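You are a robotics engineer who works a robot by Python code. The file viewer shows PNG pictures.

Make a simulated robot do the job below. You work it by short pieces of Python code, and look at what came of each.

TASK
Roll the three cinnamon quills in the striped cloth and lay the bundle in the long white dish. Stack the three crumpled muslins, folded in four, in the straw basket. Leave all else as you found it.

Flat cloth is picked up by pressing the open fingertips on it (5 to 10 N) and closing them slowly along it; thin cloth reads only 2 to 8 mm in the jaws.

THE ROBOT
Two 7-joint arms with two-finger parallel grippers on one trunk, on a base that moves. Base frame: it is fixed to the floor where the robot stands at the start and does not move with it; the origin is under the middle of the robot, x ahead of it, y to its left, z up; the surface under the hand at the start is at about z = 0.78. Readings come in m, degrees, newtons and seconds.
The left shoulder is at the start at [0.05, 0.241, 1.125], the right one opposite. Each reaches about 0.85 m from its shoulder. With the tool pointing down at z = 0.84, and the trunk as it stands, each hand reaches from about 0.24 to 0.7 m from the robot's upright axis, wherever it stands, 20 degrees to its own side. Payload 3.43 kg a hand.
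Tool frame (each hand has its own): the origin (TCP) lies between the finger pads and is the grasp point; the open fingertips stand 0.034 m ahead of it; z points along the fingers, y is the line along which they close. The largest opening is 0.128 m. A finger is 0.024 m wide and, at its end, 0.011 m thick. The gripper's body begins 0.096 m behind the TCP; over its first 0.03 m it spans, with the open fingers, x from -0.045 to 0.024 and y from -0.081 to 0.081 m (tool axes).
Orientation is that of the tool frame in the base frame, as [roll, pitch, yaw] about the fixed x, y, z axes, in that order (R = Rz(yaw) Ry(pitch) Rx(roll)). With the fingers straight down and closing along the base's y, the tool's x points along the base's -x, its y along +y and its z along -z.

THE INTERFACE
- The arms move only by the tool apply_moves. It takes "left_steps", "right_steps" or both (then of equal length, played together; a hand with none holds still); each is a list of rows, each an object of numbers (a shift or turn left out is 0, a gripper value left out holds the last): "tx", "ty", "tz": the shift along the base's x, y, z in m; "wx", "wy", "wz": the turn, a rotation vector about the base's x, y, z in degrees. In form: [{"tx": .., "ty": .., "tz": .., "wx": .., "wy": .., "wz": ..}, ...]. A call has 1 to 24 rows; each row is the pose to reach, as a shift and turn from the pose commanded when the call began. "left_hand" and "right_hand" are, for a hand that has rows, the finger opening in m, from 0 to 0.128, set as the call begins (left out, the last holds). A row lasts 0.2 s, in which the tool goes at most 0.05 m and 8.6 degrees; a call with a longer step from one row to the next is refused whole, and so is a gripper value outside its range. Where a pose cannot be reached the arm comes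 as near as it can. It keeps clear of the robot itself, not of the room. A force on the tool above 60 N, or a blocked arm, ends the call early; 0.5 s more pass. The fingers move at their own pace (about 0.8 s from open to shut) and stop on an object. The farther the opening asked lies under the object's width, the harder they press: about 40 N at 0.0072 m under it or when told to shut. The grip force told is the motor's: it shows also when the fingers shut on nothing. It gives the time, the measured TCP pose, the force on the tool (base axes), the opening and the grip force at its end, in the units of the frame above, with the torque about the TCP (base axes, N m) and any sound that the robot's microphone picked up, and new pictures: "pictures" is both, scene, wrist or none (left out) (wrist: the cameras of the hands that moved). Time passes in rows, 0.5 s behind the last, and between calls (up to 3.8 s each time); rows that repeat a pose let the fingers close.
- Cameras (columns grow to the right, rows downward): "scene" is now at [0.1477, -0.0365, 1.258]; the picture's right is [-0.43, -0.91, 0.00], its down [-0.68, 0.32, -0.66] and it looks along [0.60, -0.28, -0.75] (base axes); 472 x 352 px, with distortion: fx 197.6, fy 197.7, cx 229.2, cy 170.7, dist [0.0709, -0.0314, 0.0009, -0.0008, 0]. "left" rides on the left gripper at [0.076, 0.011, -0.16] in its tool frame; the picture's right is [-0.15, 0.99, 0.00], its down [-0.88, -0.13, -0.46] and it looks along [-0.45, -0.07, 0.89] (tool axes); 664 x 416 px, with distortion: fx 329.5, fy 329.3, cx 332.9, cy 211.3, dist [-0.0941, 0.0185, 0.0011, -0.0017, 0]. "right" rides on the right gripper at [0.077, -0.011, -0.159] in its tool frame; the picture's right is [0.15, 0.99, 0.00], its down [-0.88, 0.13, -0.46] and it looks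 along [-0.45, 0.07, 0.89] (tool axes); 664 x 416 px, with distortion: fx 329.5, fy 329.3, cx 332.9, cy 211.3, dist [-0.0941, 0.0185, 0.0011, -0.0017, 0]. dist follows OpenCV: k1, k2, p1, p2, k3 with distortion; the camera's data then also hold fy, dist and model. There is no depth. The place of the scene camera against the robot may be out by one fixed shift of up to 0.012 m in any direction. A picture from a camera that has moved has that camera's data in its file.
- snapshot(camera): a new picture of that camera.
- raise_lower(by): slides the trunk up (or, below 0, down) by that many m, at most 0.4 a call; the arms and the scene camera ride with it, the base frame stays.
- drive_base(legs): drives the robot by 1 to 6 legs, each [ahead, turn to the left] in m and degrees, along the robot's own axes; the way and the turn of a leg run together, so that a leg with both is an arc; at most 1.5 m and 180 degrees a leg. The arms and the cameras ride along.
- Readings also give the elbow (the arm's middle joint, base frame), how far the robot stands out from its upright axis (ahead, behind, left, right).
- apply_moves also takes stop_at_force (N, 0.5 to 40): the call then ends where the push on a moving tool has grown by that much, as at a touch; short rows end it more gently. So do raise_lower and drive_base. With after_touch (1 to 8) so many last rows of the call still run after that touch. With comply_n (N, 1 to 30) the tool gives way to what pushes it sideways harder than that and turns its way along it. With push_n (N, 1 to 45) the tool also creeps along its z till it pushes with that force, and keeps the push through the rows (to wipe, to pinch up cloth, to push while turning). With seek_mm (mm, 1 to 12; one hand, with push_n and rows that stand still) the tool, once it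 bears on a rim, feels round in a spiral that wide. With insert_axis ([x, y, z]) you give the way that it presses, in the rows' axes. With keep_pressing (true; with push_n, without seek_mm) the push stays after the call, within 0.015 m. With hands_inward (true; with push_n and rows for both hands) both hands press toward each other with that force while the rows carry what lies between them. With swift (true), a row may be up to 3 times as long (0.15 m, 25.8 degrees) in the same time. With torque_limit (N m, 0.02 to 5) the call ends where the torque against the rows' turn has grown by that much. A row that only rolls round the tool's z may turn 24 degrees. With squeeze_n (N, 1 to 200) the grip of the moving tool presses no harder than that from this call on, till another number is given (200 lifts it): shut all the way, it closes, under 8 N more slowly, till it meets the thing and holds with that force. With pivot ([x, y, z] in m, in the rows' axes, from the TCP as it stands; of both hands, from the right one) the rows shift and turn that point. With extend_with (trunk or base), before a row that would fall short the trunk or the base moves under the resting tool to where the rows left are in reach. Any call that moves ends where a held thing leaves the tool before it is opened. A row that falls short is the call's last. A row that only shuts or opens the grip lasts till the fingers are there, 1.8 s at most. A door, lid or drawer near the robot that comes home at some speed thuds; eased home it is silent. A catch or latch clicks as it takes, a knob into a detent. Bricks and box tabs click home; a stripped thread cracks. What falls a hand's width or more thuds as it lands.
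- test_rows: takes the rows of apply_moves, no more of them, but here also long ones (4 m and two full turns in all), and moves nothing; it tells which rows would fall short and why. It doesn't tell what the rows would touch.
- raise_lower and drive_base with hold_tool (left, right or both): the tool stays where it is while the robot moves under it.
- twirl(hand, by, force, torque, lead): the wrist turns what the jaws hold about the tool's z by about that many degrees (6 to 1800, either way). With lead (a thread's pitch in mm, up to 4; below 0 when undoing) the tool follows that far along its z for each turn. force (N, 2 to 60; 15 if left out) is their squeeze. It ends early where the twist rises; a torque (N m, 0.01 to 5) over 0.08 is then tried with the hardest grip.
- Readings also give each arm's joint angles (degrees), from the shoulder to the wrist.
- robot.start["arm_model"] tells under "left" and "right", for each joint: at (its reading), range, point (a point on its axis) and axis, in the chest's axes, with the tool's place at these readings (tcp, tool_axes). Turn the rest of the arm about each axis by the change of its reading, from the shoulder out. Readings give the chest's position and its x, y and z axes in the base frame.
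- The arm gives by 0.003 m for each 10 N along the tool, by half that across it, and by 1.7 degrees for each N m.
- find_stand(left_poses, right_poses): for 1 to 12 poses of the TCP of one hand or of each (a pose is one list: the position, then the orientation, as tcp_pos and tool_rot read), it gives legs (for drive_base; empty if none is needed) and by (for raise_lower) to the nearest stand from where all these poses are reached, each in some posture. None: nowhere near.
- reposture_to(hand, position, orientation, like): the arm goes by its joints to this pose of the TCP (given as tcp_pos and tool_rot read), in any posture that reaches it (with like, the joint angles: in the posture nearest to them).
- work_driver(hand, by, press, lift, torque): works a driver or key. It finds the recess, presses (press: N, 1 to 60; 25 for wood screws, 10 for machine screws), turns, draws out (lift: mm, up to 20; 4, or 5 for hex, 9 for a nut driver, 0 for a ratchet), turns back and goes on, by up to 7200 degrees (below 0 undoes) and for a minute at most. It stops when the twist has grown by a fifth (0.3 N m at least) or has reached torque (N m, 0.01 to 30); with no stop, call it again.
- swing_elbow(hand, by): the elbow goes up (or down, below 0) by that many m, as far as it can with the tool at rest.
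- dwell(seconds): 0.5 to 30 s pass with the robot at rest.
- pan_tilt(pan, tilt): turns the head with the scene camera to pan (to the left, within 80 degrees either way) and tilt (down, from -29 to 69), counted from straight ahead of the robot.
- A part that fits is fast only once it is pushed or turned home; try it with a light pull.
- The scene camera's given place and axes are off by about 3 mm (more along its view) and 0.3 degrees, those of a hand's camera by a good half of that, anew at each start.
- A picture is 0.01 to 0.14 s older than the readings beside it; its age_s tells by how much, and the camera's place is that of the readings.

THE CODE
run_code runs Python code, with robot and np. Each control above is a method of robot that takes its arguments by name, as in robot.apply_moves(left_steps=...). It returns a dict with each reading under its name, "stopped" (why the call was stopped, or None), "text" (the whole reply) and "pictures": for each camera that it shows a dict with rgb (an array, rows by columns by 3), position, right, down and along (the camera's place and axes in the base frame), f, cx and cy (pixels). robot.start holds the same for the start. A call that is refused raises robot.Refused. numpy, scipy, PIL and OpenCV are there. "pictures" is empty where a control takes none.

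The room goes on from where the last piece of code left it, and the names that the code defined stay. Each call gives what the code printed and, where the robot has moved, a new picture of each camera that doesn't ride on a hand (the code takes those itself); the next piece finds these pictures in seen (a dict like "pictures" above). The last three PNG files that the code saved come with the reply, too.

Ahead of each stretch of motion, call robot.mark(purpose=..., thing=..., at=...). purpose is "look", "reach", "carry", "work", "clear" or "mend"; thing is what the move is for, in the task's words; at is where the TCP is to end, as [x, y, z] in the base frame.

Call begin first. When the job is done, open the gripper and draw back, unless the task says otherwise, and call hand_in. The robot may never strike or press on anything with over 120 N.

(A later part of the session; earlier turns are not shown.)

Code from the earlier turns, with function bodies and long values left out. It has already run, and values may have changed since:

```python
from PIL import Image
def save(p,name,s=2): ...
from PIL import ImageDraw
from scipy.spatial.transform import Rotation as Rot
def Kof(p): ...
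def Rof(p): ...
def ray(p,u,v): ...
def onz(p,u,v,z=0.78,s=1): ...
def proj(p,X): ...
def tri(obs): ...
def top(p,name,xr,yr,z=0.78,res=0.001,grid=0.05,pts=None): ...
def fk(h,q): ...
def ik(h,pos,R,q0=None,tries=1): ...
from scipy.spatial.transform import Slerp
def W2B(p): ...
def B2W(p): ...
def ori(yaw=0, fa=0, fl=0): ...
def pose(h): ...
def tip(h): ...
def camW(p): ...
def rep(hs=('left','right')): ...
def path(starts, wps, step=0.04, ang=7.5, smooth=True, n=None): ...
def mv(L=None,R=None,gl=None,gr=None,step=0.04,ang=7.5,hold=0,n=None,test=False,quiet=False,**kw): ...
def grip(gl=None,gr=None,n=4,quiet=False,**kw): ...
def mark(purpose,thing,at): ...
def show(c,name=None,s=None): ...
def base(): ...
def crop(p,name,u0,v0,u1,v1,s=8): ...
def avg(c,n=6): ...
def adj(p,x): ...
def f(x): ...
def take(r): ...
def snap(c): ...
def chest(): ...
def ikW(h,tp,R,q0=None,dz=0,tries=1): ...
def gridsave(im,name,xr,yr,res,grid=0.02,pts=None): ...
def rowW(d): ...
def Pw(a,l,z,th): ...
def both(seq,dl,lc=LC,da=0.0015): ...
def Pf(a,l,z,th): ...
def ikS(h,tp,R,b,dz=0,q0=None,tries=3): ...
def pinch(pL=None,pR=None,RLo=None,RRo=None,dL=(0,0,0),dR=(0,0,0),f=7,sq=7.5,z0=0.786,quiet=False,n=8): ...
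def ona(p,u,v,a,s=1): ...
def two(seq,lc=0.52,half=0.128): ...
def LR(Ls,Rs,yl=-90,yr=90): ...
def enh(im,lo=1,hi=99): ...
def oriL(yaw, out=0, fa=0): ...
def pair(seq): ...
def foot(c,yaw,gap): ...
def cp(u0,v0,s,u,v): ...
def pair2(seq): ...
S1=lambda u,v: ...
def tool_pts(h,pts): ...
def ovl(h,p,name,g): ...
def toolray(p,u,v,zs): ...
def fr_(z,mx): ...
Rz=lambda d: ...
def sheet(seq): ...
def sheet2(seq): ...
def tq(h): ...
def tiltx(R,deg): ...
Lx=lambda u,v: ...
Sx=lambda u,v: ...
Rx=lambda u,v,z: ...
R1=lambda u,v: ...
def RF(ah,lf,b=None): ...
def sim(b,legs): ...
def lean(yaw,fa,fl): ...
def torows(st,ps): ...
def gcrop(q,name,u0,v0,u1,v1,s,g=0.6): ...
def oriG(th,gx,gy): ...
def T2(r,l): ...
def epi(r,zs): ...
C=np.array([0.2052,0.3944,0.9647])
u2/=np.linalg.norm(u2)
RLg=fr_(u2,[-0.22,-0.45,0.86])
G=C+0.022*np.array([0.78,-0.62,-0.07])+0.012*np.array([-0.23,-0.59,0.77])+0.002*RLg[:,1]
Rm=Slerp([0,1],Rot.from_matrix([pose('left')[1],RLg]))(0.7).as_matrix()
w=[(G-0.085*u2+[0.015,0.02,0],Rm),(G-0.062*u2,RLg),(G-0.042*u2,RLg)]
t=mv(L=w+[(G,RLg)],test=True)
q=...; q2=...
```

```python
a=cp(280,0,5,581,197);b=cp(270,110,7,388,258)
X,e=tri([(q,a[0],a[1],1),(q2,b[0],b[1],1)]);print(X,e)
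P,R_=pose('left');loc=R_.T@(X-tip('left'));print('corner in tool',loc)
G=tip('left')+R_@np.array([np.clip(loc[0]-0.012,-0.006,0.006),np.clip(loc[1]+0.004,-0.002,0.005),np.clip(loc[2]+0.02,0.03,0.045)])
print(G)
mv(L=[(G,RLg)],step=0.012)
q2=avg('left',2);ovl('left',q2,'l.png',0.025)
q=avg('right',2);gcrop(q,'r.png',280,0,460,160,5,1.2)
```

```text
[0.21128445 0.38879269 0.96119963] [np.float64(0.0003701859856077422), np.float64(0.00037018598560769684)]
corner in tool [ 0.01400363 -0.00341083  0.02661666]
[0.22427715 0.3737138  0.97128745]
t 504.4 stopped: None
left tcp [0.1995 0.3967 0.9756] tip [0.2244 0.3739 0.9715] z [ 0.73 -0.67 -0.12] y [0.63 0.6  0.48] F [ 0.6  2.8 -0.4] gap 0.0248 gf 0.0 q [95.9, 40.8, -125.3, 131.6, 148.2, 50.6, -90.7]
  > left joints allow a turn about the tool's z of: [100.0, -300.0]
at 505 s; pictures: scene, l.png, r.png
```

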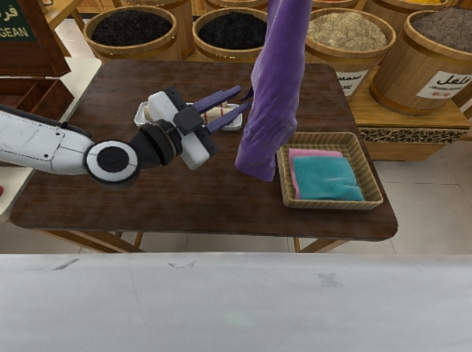

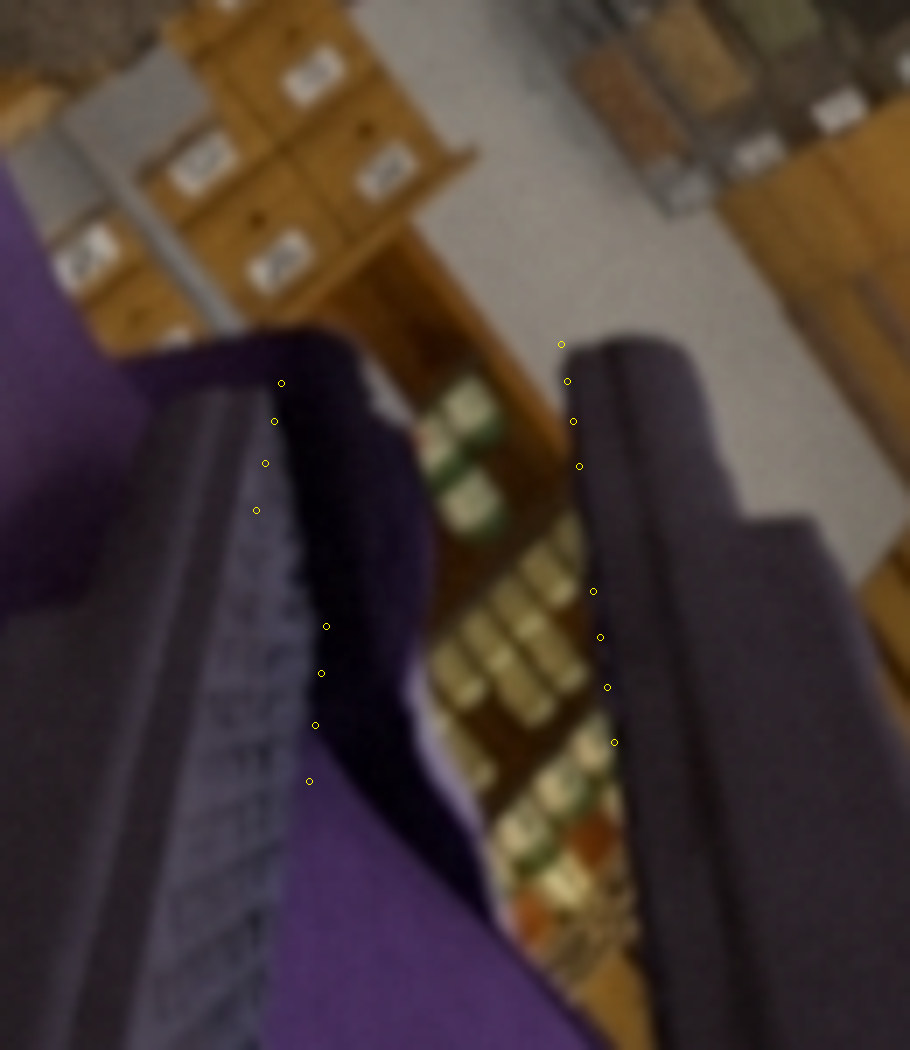

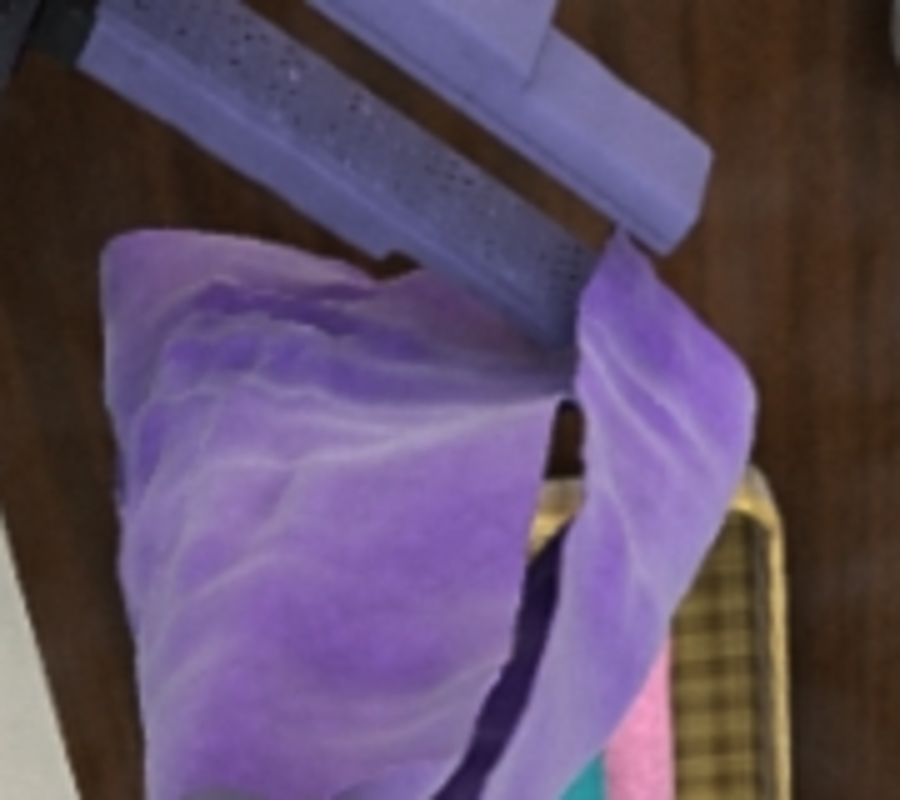

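```python
q2=avg('left',3);ovl('left',q2,'l.png',0.025)
q=avg('right',3);gcrop(q,'r.png',280,0,460,160,5,1.2)
a=cp(280,0,5,620,228);b=cp(270,110,7,408,432)
X,e=tri([(q,a[0],a[1],1),(q2,b[0],b[1],1)]);print(X,e)
P,R_=pose('left');loc=R_.T@(X-tip('left'));print('corner in tool',loc)
```

```text
[0.2190921  0.38194524 0.96418506] [np.float64(0.0005500321466710483), np.float64(0.0005500321466711069)]
corner in tool [ 0.00847372 -0.00198722 -0.00836289]
at 505 s; pictures: l.png, r.png
```

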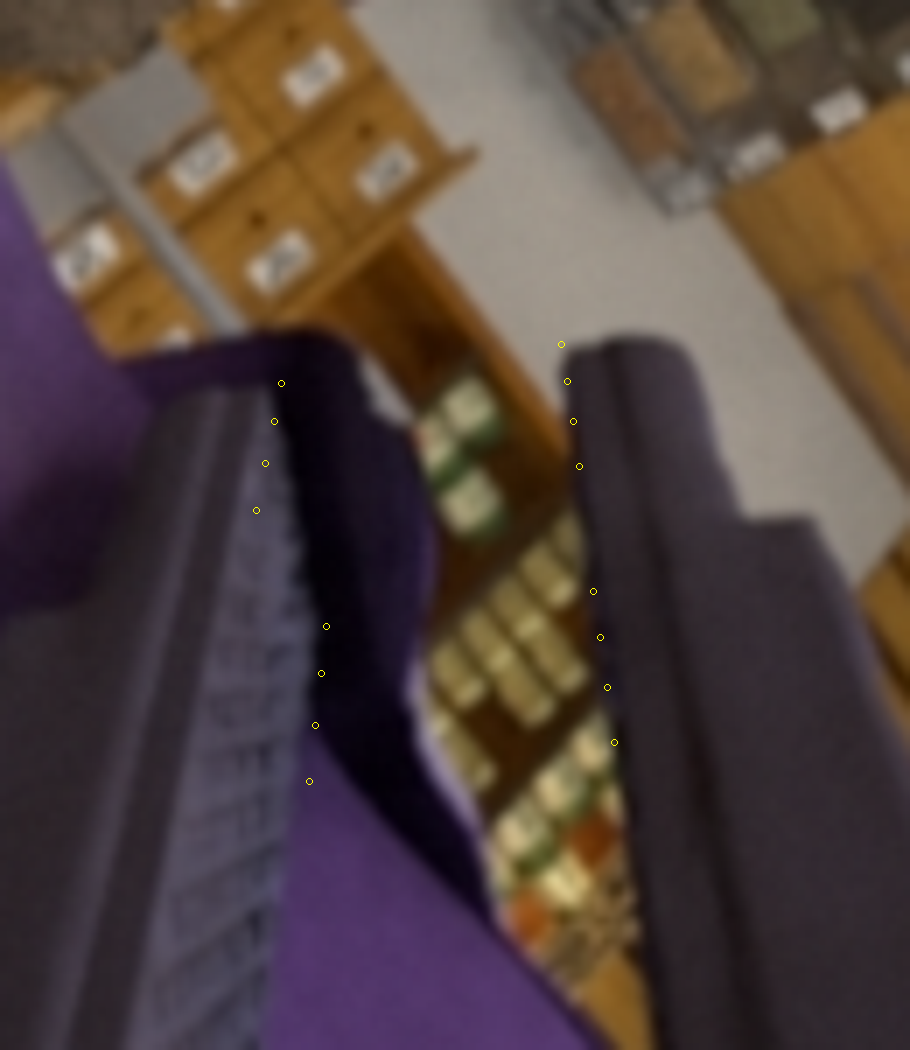

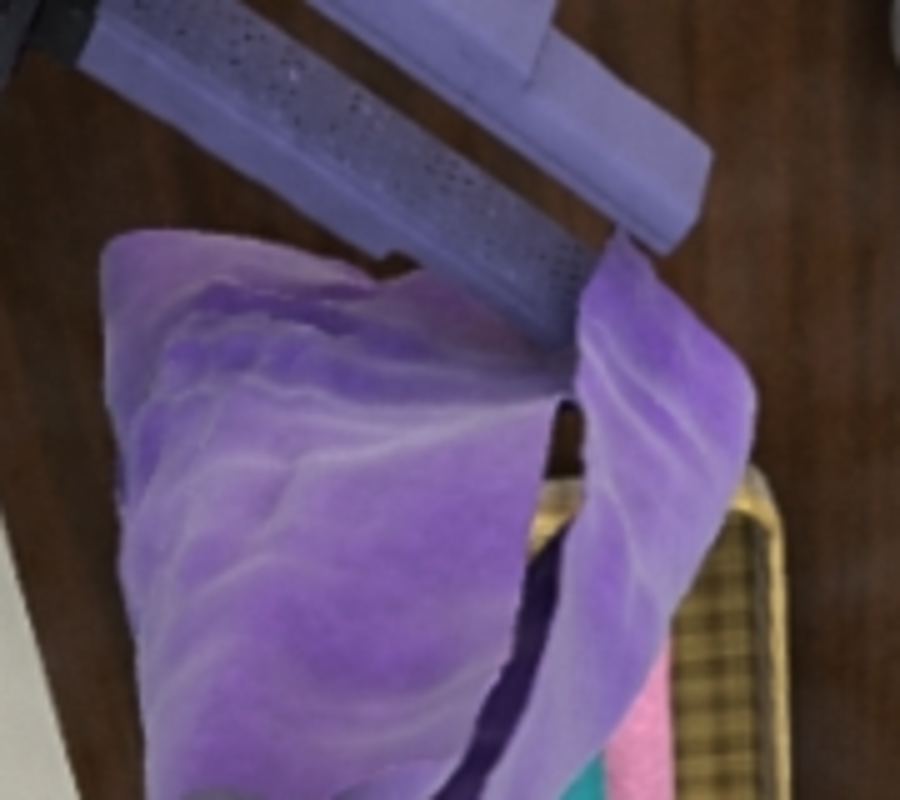

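```python
G=tip('left')+R_@np.array([-0.001,0.0045,0.013])
mv(L=[(G,RLg)],step=0.008)
q2=avg('left',2);ovl('left',q2,'l.png',0.025)
q=avg('right',2);gcrop(q,'r.png',280,0,460,160,5,1.2)
```

```text
t 505.8 stopped: None
left tcp [0.2112 0.3898 0.9769] tip [0.2361 0.367  0.973 ] z [ 0.73 -0.67 -0.12] y [0.63 0.61 0.48] F [ 0.5  3.4 -1.1] gap 0.0248 gf 0.0 q [95.7, 39.2, -124.2, 129.0, 148.6, 49.6, -89.6]
  > left joints allow a turn about the tool's z of: [100.0, -300.0]
at 507 s; pictures: scene, l.png, r.png
```

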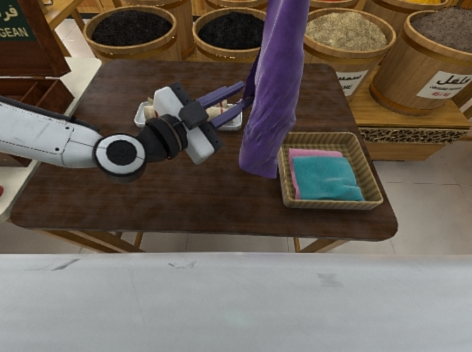

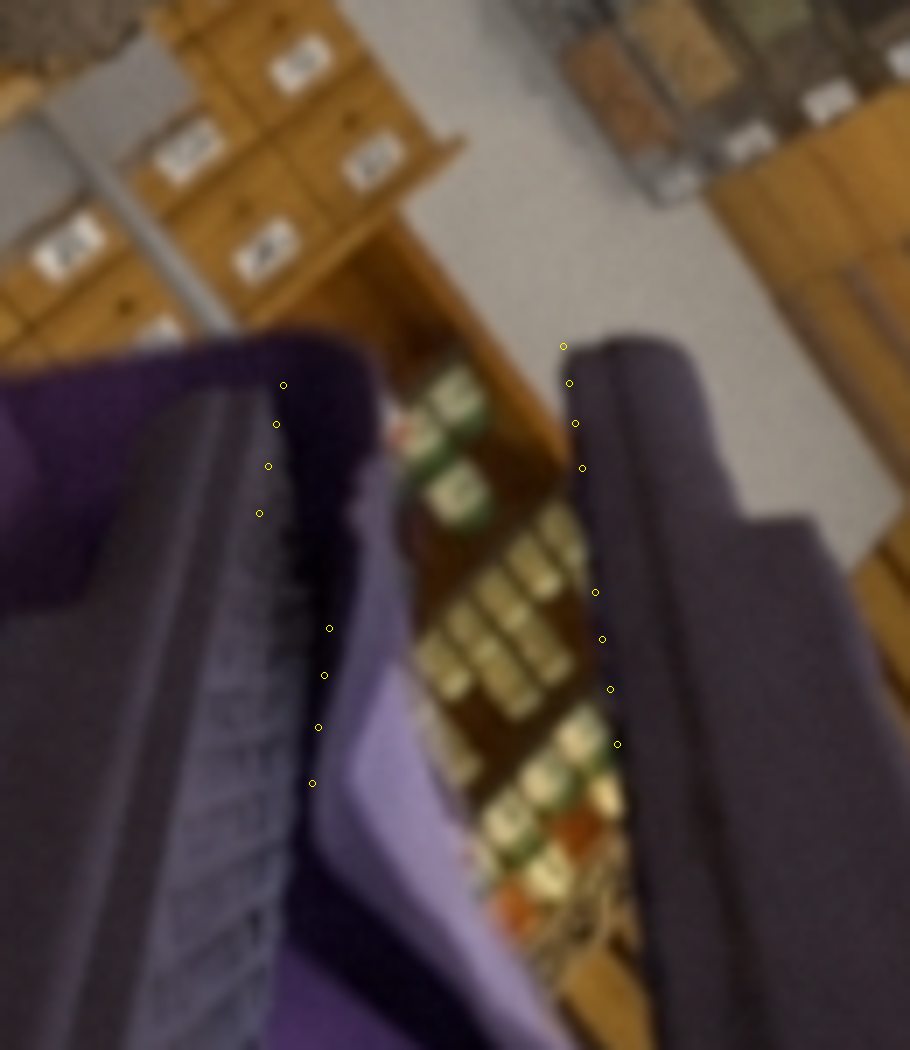

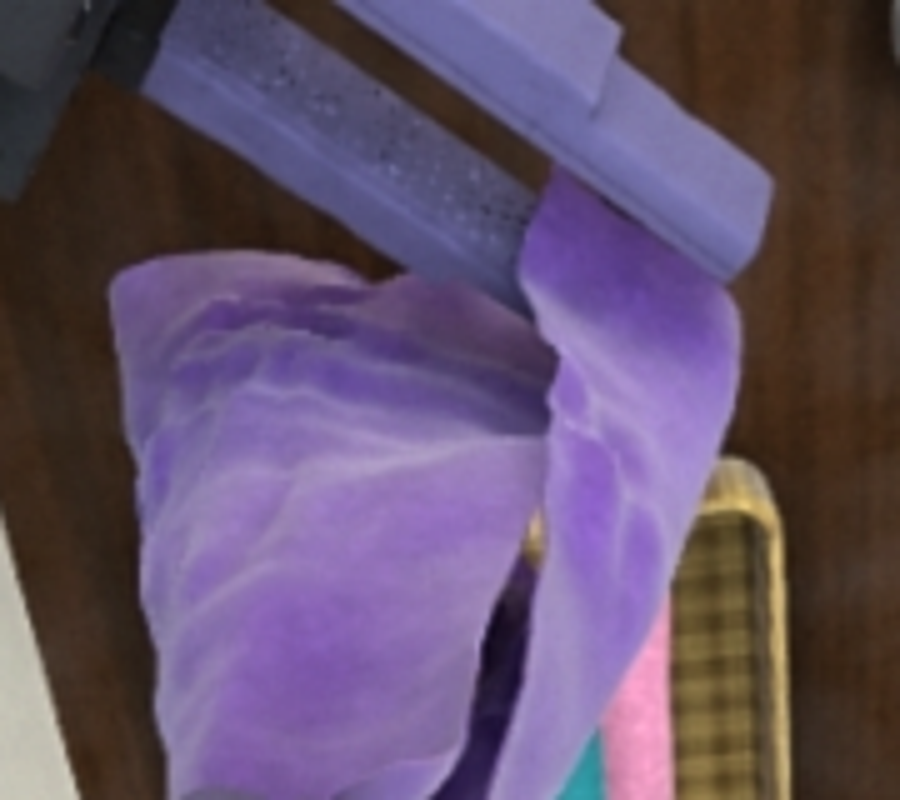

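```python
G=tip('left')+R_@np.array([0,-0.002,-0.009])
mv(L=[(G,RLg)],step=0.01,quiet=True)
grip(gl=0.0,n=1,squeeze_n=20)
q2=avg('left',2);ovl('left',q2,'l.png',0.002)
q=avg('right',2);gcrop(q,'r.png',280,0,460,160,5,1.2)
```

```text
t 509.6 stopped: None
left tcp [0.2035 0.3952 0.9776] tip [0.2284 0.3725 0.9735] z [ 0.73 -0.67 -0.12] y [0.63 0.61 0.48] F [-0.   1.5 -0.1] gap 0.0018 gf 40.0 q [96.2, 40.5, -124.9, 130.9, 148.8, 50.1, -90.6]
  > left joints allow a turn about the tool's z of: [100.0, -300.0]
at 510 s; pictures: scene, l.png, r.png
```

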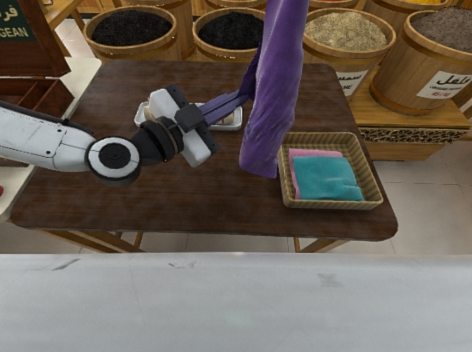

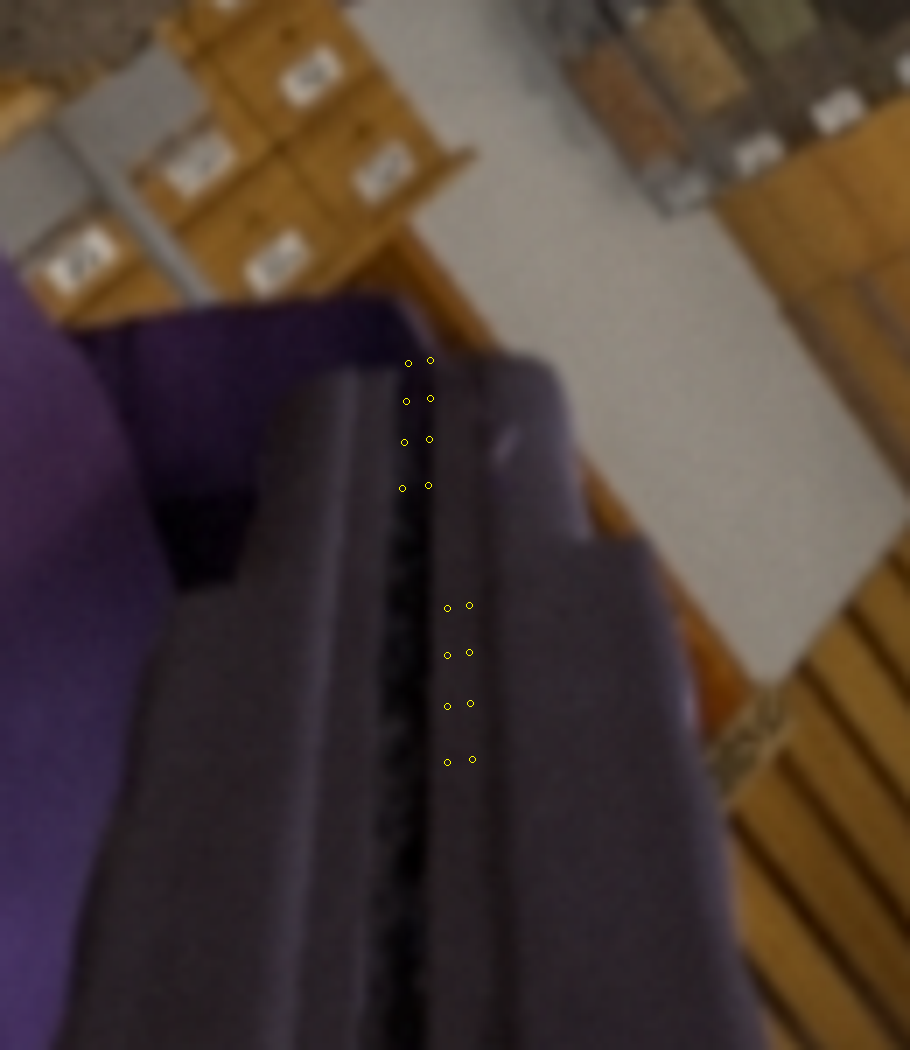

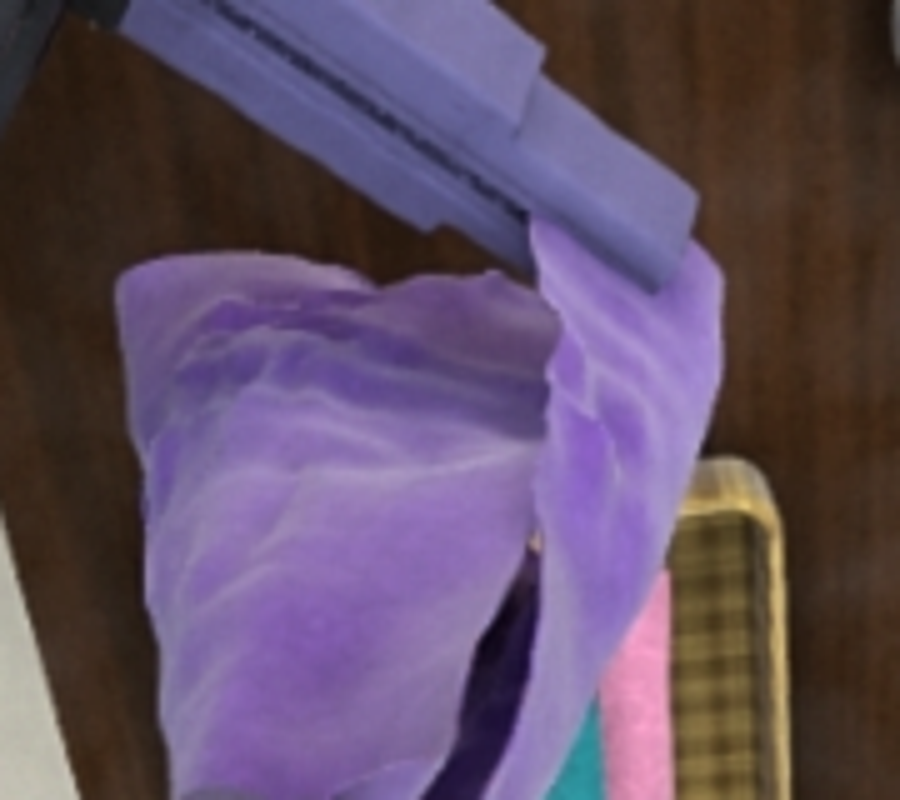

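```python
wR=[([0.17,0.35,1.172],ori(-55,0,-2)),([0.165,0.35,1.165],ori(0,3,3)),([0.145,0.35,1.148],ori(50,2,8)),([0.12,0.352,1.12],oriL(90,10))]
wL=[([0.215,0.41,0.985],fr_((0.35,-0.92,-0.2),(-0.1,-0.35,0.93))),([0.19,0.47,1.012],oriL(-90,62)),([0.155,0.53,1.065],oriL(-90,35)),([0.12,0.577,1.12],oriL(-90,10))]
t=mv(L=wL,R=wR,test=True,ang=8)
if 'every row' in t['text']:
    mark('work','purple muslin',wL[-1][0])
    mv(L=wL[:2],R=wR[:2],ang=8,quiet=True);mv(L=wL[2:],R=wR[2:],ang=8)
```

```text
26 rows every row is in reach
t 516.7 stopped: None
left tcp [0.1198 0.583  1.154 ] tip [0.1198 0.5771 1.1205] z [ 0.   -0.17 -0.99] y [1. 0. 0.] F [-0.9  2.4  1.4] gap 0.0018 gf 20.4 q [119.6, 46.3, -80.0, 98.6, 122.7, -107.8, -29.2]
right tcp [0.1205 0.346  1.1533] tip [0.1204 0.352  1.1198] z [-0.    0.18 -0.98] y [-1. -0.  0.] F [-0.2 -0.   0.9] gap 0.0018 gf 20.3 q [122.1, 25.7, -82.7, 93.6, 124.1, -97.9, -12.9]
  > left joints allow a turn about the tool's z of: [140.0, -230.0]
  > right joints allow a turn about the tool's z of: [210.0, -160.0]
at 517 s; pictures: scene
```

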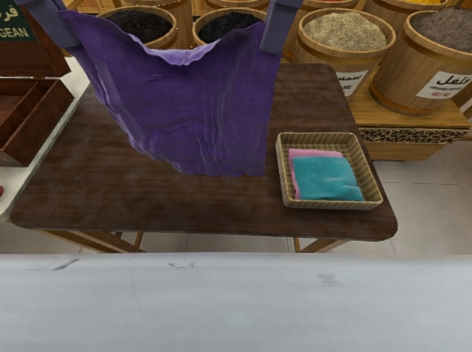

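```python
p=avg('scene',3);q=avg('right',2);q2=avg('left',2)
gcrop(p,'s.png',40,0,360,220,3,0.8);save(q,'r.png',1);save(q2,'l.png',1)
```

```text
at 518 s; pictures: s.png, r.png, l.png
```

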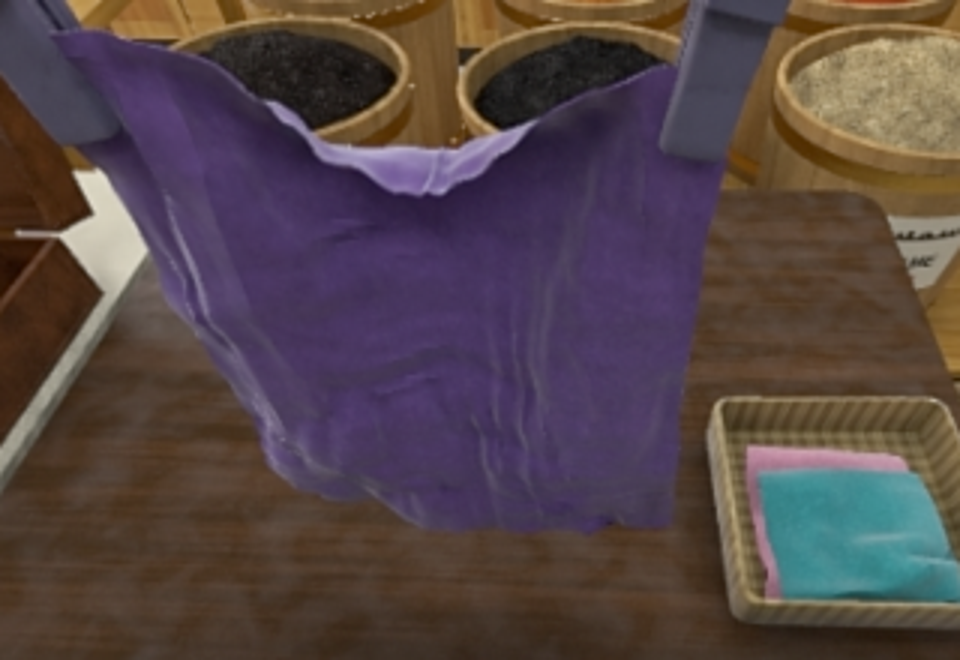

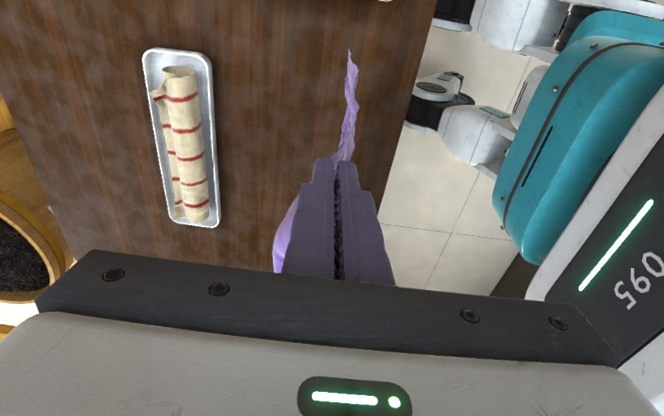

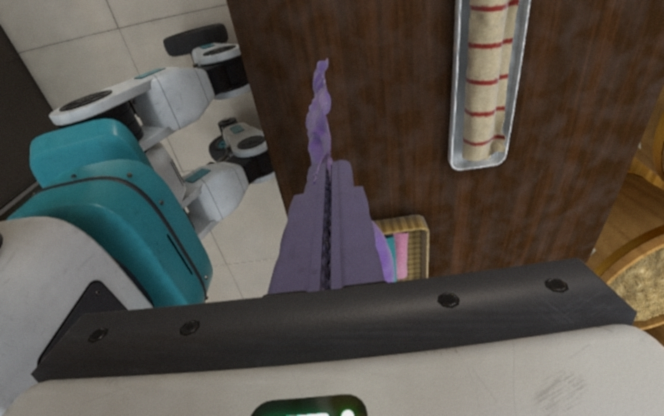

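```python
a=cp(40,0,3,672,526);print('BR',tri([(p,a[0],a[1],1),(q,349,48,1)]))
a=cp(40,0,3,274,467);print('BL',tri([(p,a[0],a[1],1),(q2,324,58,1)]))
for nm,(u,v) in dict(TL=(50,32),TR=(677,63),tipL=(115,135),tipL2=(62,147),tipR=(662,150),tipR2=(722,162),eL=(75,148),eR=(728,160)).items():
    a=cp(40,0,3,u,v);print(nm,ona(p,a[0],a[1],0.12).round(4),ona(p,a[0],a[1],0.109).round(4))
hem=[(50,32),(105,30),(160,48),(205,55),(250,95),(310,150),(350,168),(400,190),(440,193),(480,170),(530,125),(590,92),(677,63)]
H=np.array([ona(p,*cp(40,0,3,u,v),0.12) for u,v in hem]);print(np.linalg.norm(np.diff(H,axis=0),axis=1).sum())
gcrop(q2,'l.png',280,40,380,200,6,0.8);gcrop(q,'r.png',300,30,400,190,6,1.0)
```

```text
BR (array([0.10945719, 0.31872399, 0.85363814]), [np.float64(0.0004030279761335696), np.float64(0.0004030279761335463)])
BL (array([0.11928705, 0.60515668, 0.90279703]), [np.float64(0.0003384398865337339), np.float64(0.00033843988653362267)])
TL [0.12   0.5738 1.154 ] [0.109  0.5655 1.1582]
TR [0.12   0.3608 1.1488] [0.109  0.3621 1.1533]
tipL [0.12   0.5727 1.1206] [0.109  0.5645 1.1263]
tipL2 [0.12   0.5968 1.1155] [0.109  0.5874 1.1215]
tipR [0.12   0.362  1.1208] [0.109  0.3633 1.1265]
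tipR2 [0.12   0.338  1.1166] [0.109  0.3404 1.1225]
eL [0.12   0.5918 1.1153] [0.109  0.5827 1.1212]
eR [0.12   0.3359 1.1173] [0.109  0.3384 1.1232]
0.24387946723267237
at 518 s; pictures: l.png, r.png
```

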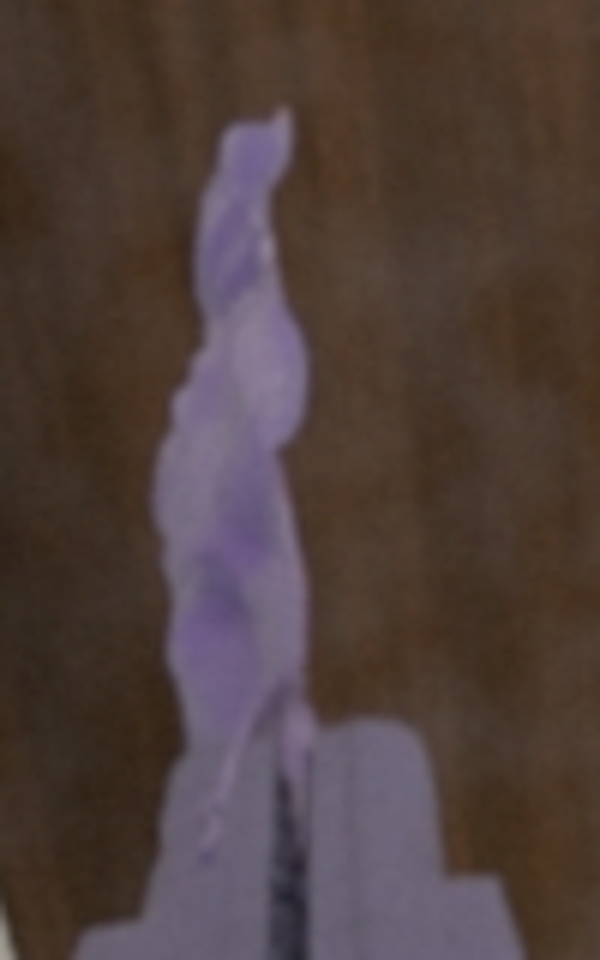

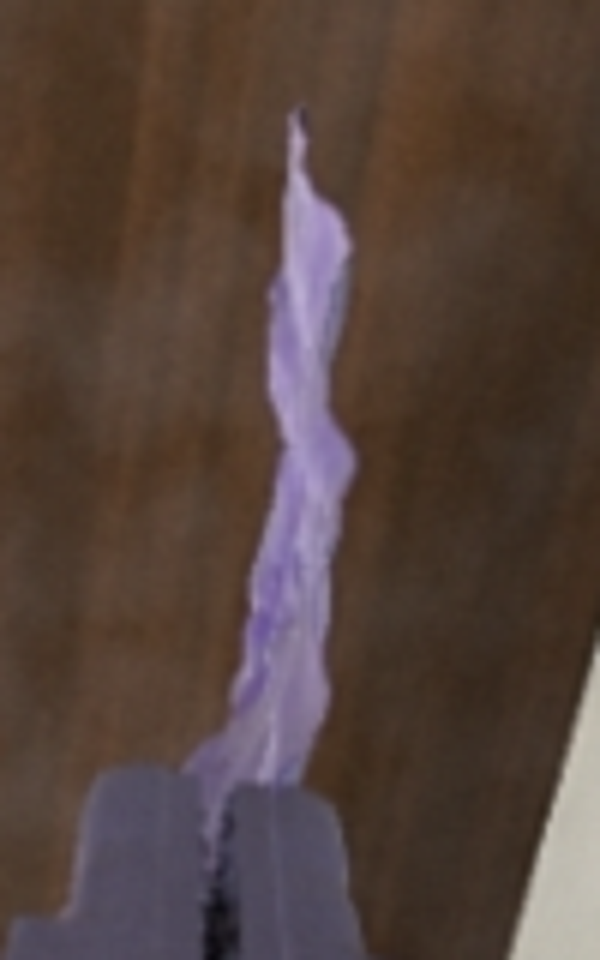

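```python
p=avg('scene',10)
im=p['rgb'][70:190,80:280].astype(float)
im=np.clip((im-im.min())/(np.percentile(im,99)-im.min()),0,1)**0.7*255
I=Image.fromarray(im.astype(np.uint8)).resize((1200,720),Image.BICUBIC);d=ImageDraw.Draw(I)
for X in ([0.12,0.61,0.855],[0.12,0.605,0.9],[0.14,0.605,0.86],[0.16,0.60,0.865],[0.11,0.319,0.854]):
    u,v=(proj(p,np.array(X)).ravel()+.5-[80,70])*6;d.ellipse([u-4,v-4,u+4,v+4],outline=(255,255,0))
I.save('s.png')
q2=avg('left',6);gcrop(q2,'l.png',290,40,360,130,10,0.7)
```

```text
at 518 s; pictures: s.png, l.png
```

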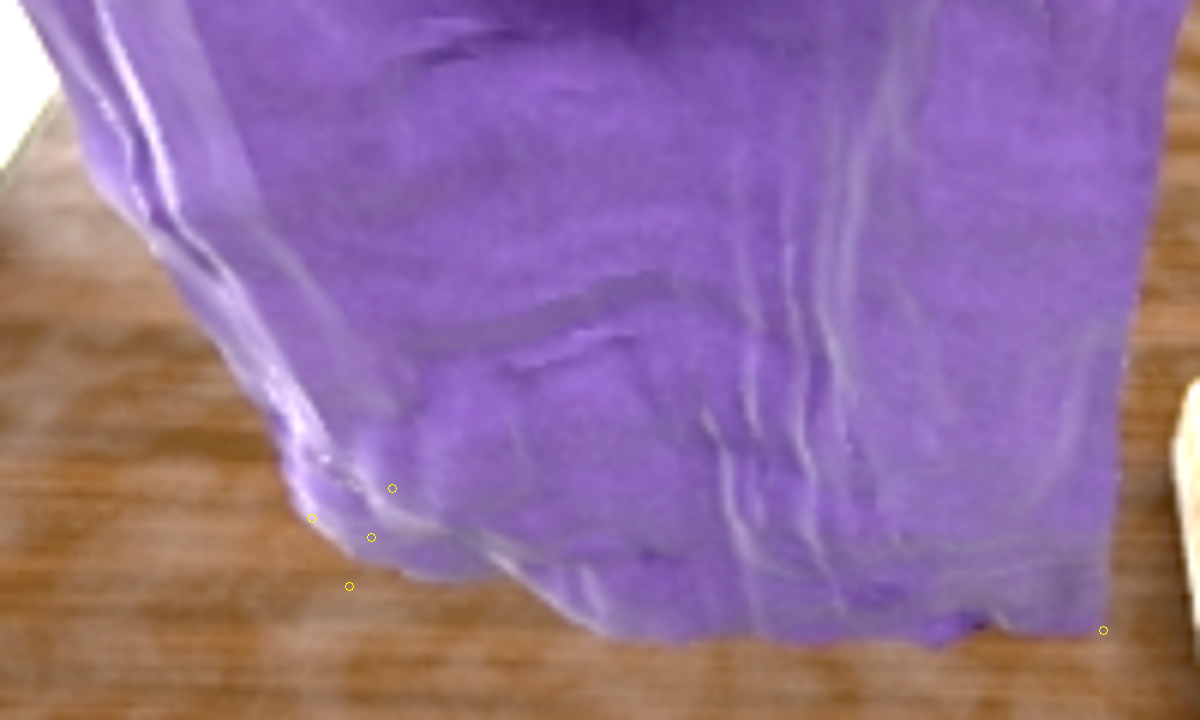

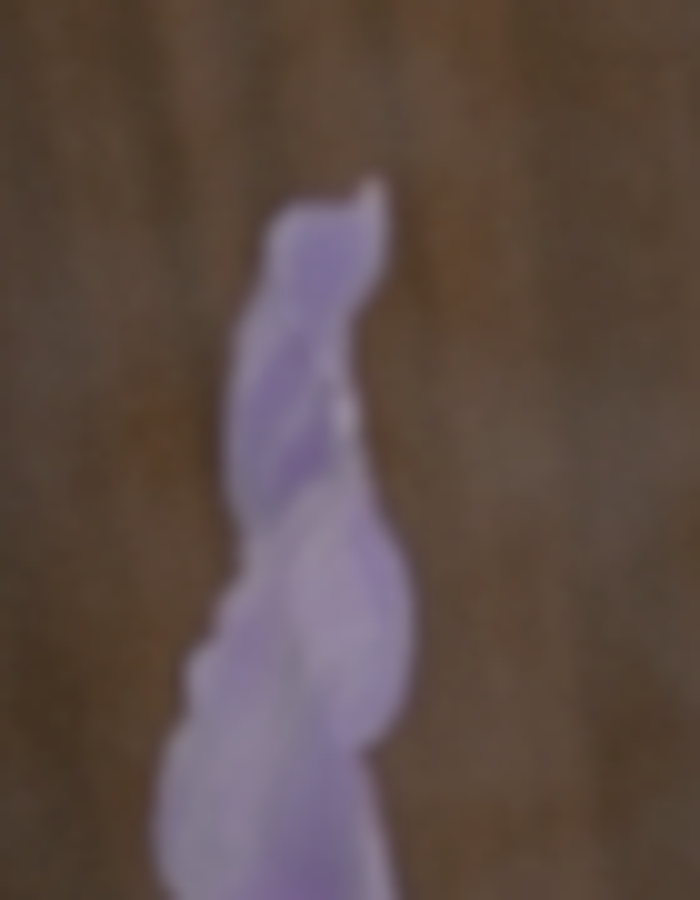

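```python
L,R=sheet([(0.085,0.465,1.06,0.13,4,0),(0.11,0.465,1.035,0.13,4,-4),(0.155,0.465,1.005,0.13,4,-8),(0.21,0.465,0.966,0.13,4,-8),(0.255,0.465,0.937,0.13,4,-4)])
t=mv(L=L,R=R,test=True)
if 'every row' in t['text']:
    mark('work','purple muslin',R[-1][0])
    mv(L=L,R=R,step=0.02)
p=avg('scene',3);q=avg('right',2);q2=avg('left',2)
top(p,'s.png',(0.0,0.35),(0.25,0.70),res=0.0005);save(q,'r.png',1);save(q2,'l.png',1)
```

```text
9 rows every row is in reach
t 521.9 stopped: None
left tcp [0.2582 0.5967 0.9701] tip [0.2558 0.5944 0.9363] z [-0.07 -0.07 -1.  ] y [ 1.   -0.   -0.07] F [ 0.9  1.9 -0.4] gap 0.0018 gf 20.3 q [100.2, 34.5, -92.4, 76.8, 103.0, -95.6, -49.0]
right tcp [0.2573 0.3334 0.9706] tip [0.2548 0.3357 0.9368] z [-0.07  0.07 -1.  ] y [-1.    0.    0.07] F [-1.2 -0.3  0.5] gap 0.0018 gf 19.9 q [102.3, 17.2, -95.7, 71.8, 107.4, -90.9, -33.4]
  > left joints allow a turn about the tool's z of: [120.0, -230.0]
  > right joints allow a turn about the tool's z of: [220.0, -140.0]
at 522 s; pictures: scene, s.png, r.png, l.png
```

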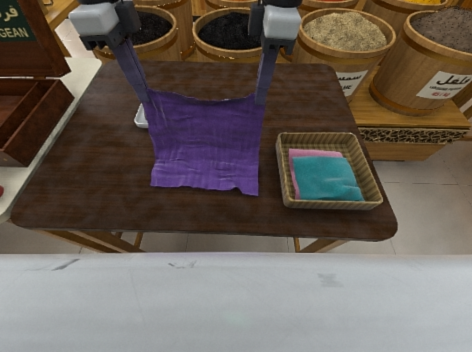

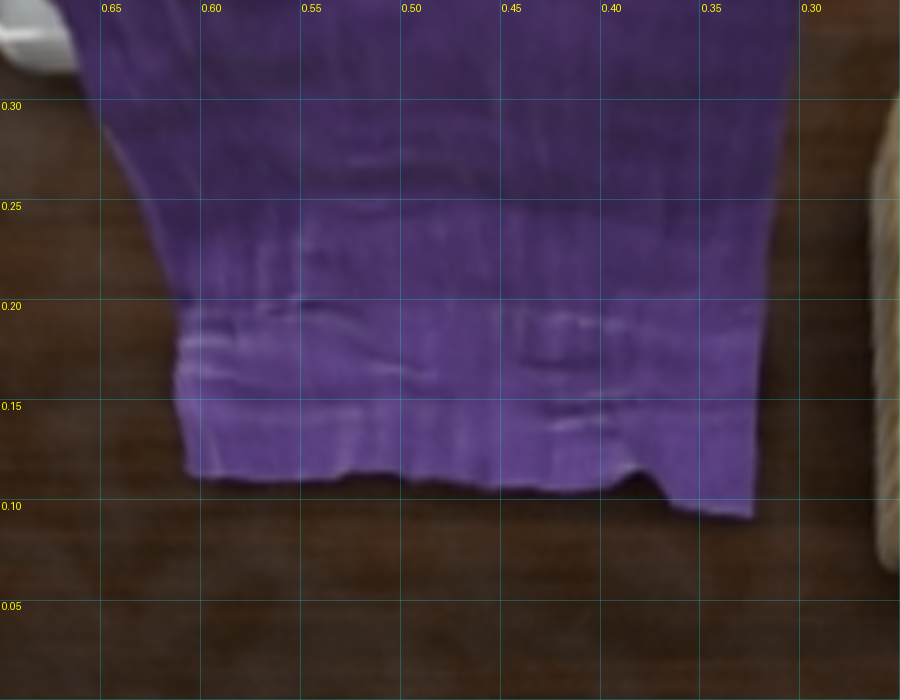

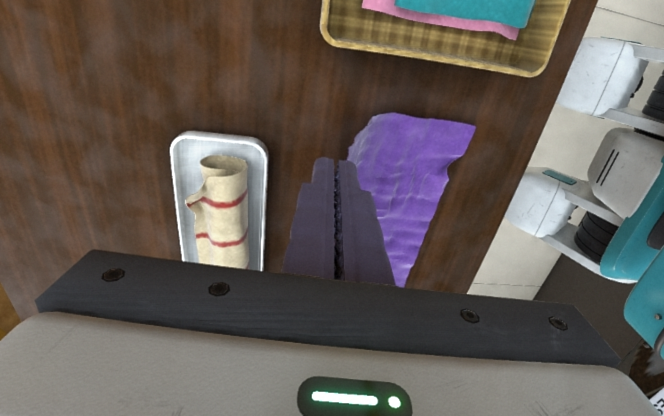

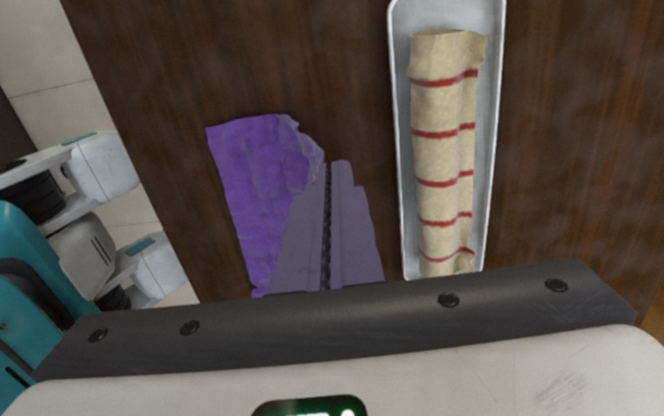

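```python
top(q,'r.png',(0.05,0.27),(0.28,0.50),z=0.783,res=0.0003,grid=0.02)
top(q2,'l.png',(0.05,0.27),(0.44,0.66),z=0.783,res=0.0003,grid=0.02)
print(onz(q,475,126,0.783).round(4),onz(q2,206,128,0.783).round(4))
```

```text
[0.0868 0.3237 0.783 ] [0.1058 0.6013 0.783 ]
at 522 s; pictures: r.png, l.png
```

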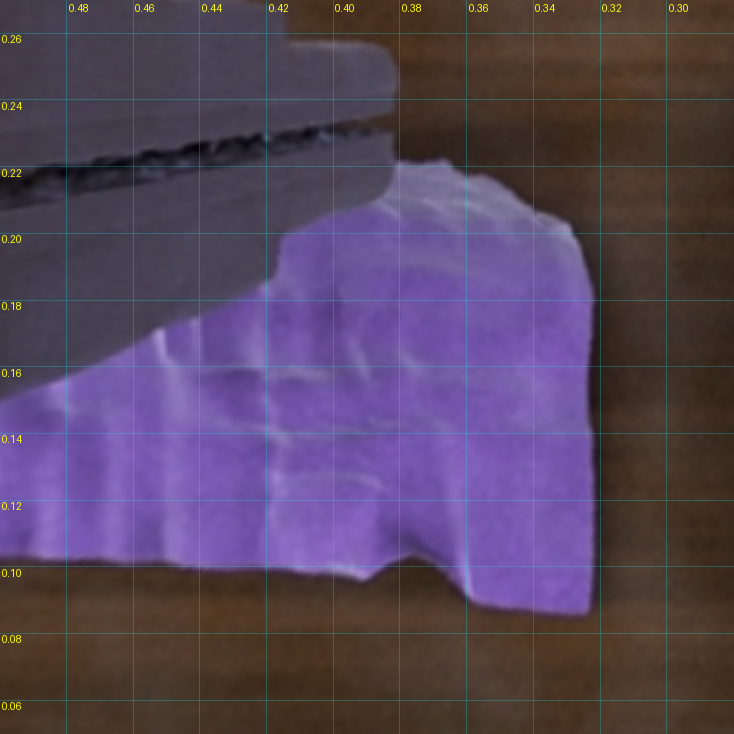

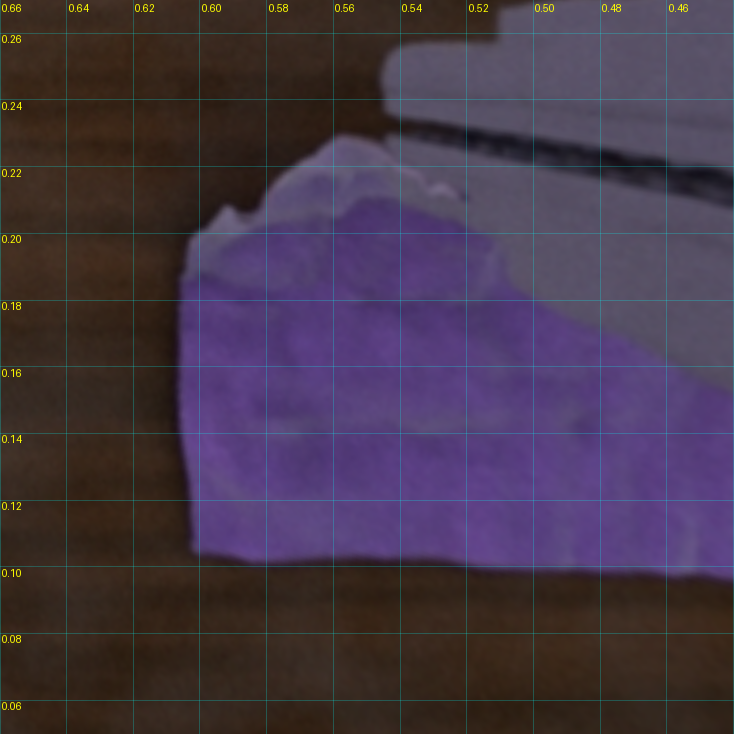

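```python
fas=[2,8,13,14]
Ls=[(0.25,0.594,0.921),(0.205,0.593,0.869),(0.164,0.592,0.824),(0.140,0.591,0.800)]
Rs=[(0.238,0.336,0.930),(0.19,0.336,0.875),(0.146,0.336,0.827),(0.121,0.337,0.800)]
L=[(p_,oriL(-93,4,f)) for p_,f in zip(Ls,fas)];R=[(p_,oriL(87,4,f)) for p_,f in zip(Rs,fas)]
t=mv(L=L,R=R,test=True)
if 'every row' in t['text']:
    mark('work','purple muslin',Rs[-1])
    mv(L=L,R=R,step=0.018)
p=avg('scene',3);q=avg('right',2);q2=avg('left',2)
top(p,'s.png',(0.0,0.35),(0.25,0.70),res=0.0005)
top(q,'r.png',(0.05,0.27),(0.26,0.48),z=0.783,res=0.0003,grid=0.02)
top(q2,'l.png',(0.05,0.27),(0.44,0.66),z=0.783,res=0.0003,grid=0.02)
```

```text
7 rows every row is in reach
t 525.0 stopped: None
left tcp [0.1306 0.5928 0.833 ] tip [0.1388 0.5905 0.8001] z [ 0.24 -0.07 -0.97] y [ 0.97 -0.05  0.24] F [ 1.3  2.7 -0.3] gap 0.0018 gf 19.6 q [87.6, 57.0, -101.7, 127.8, 68.2, -71.7, -20.6]
right tcp [0.1121 0.3341 0.8334] tip [0.1203 0.3364 0.8005] z [ 0.24  0.07 -0.97] y [-0.97  0.05 -0.24] F [-0.   0.2  0.4] gap 0.0018 gf 20.2 q [97.2, 25.6, -110.9, 123.9, 70.1, -70.8, 16.9]
  > left joints allow a turn about the tool's z of: [160.0, -200.0]
  > right joints allow a turn about the tool's z of: [180.0, -200.0]
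at 525 s; pictures: scene, s.png, r.png, l.png
```

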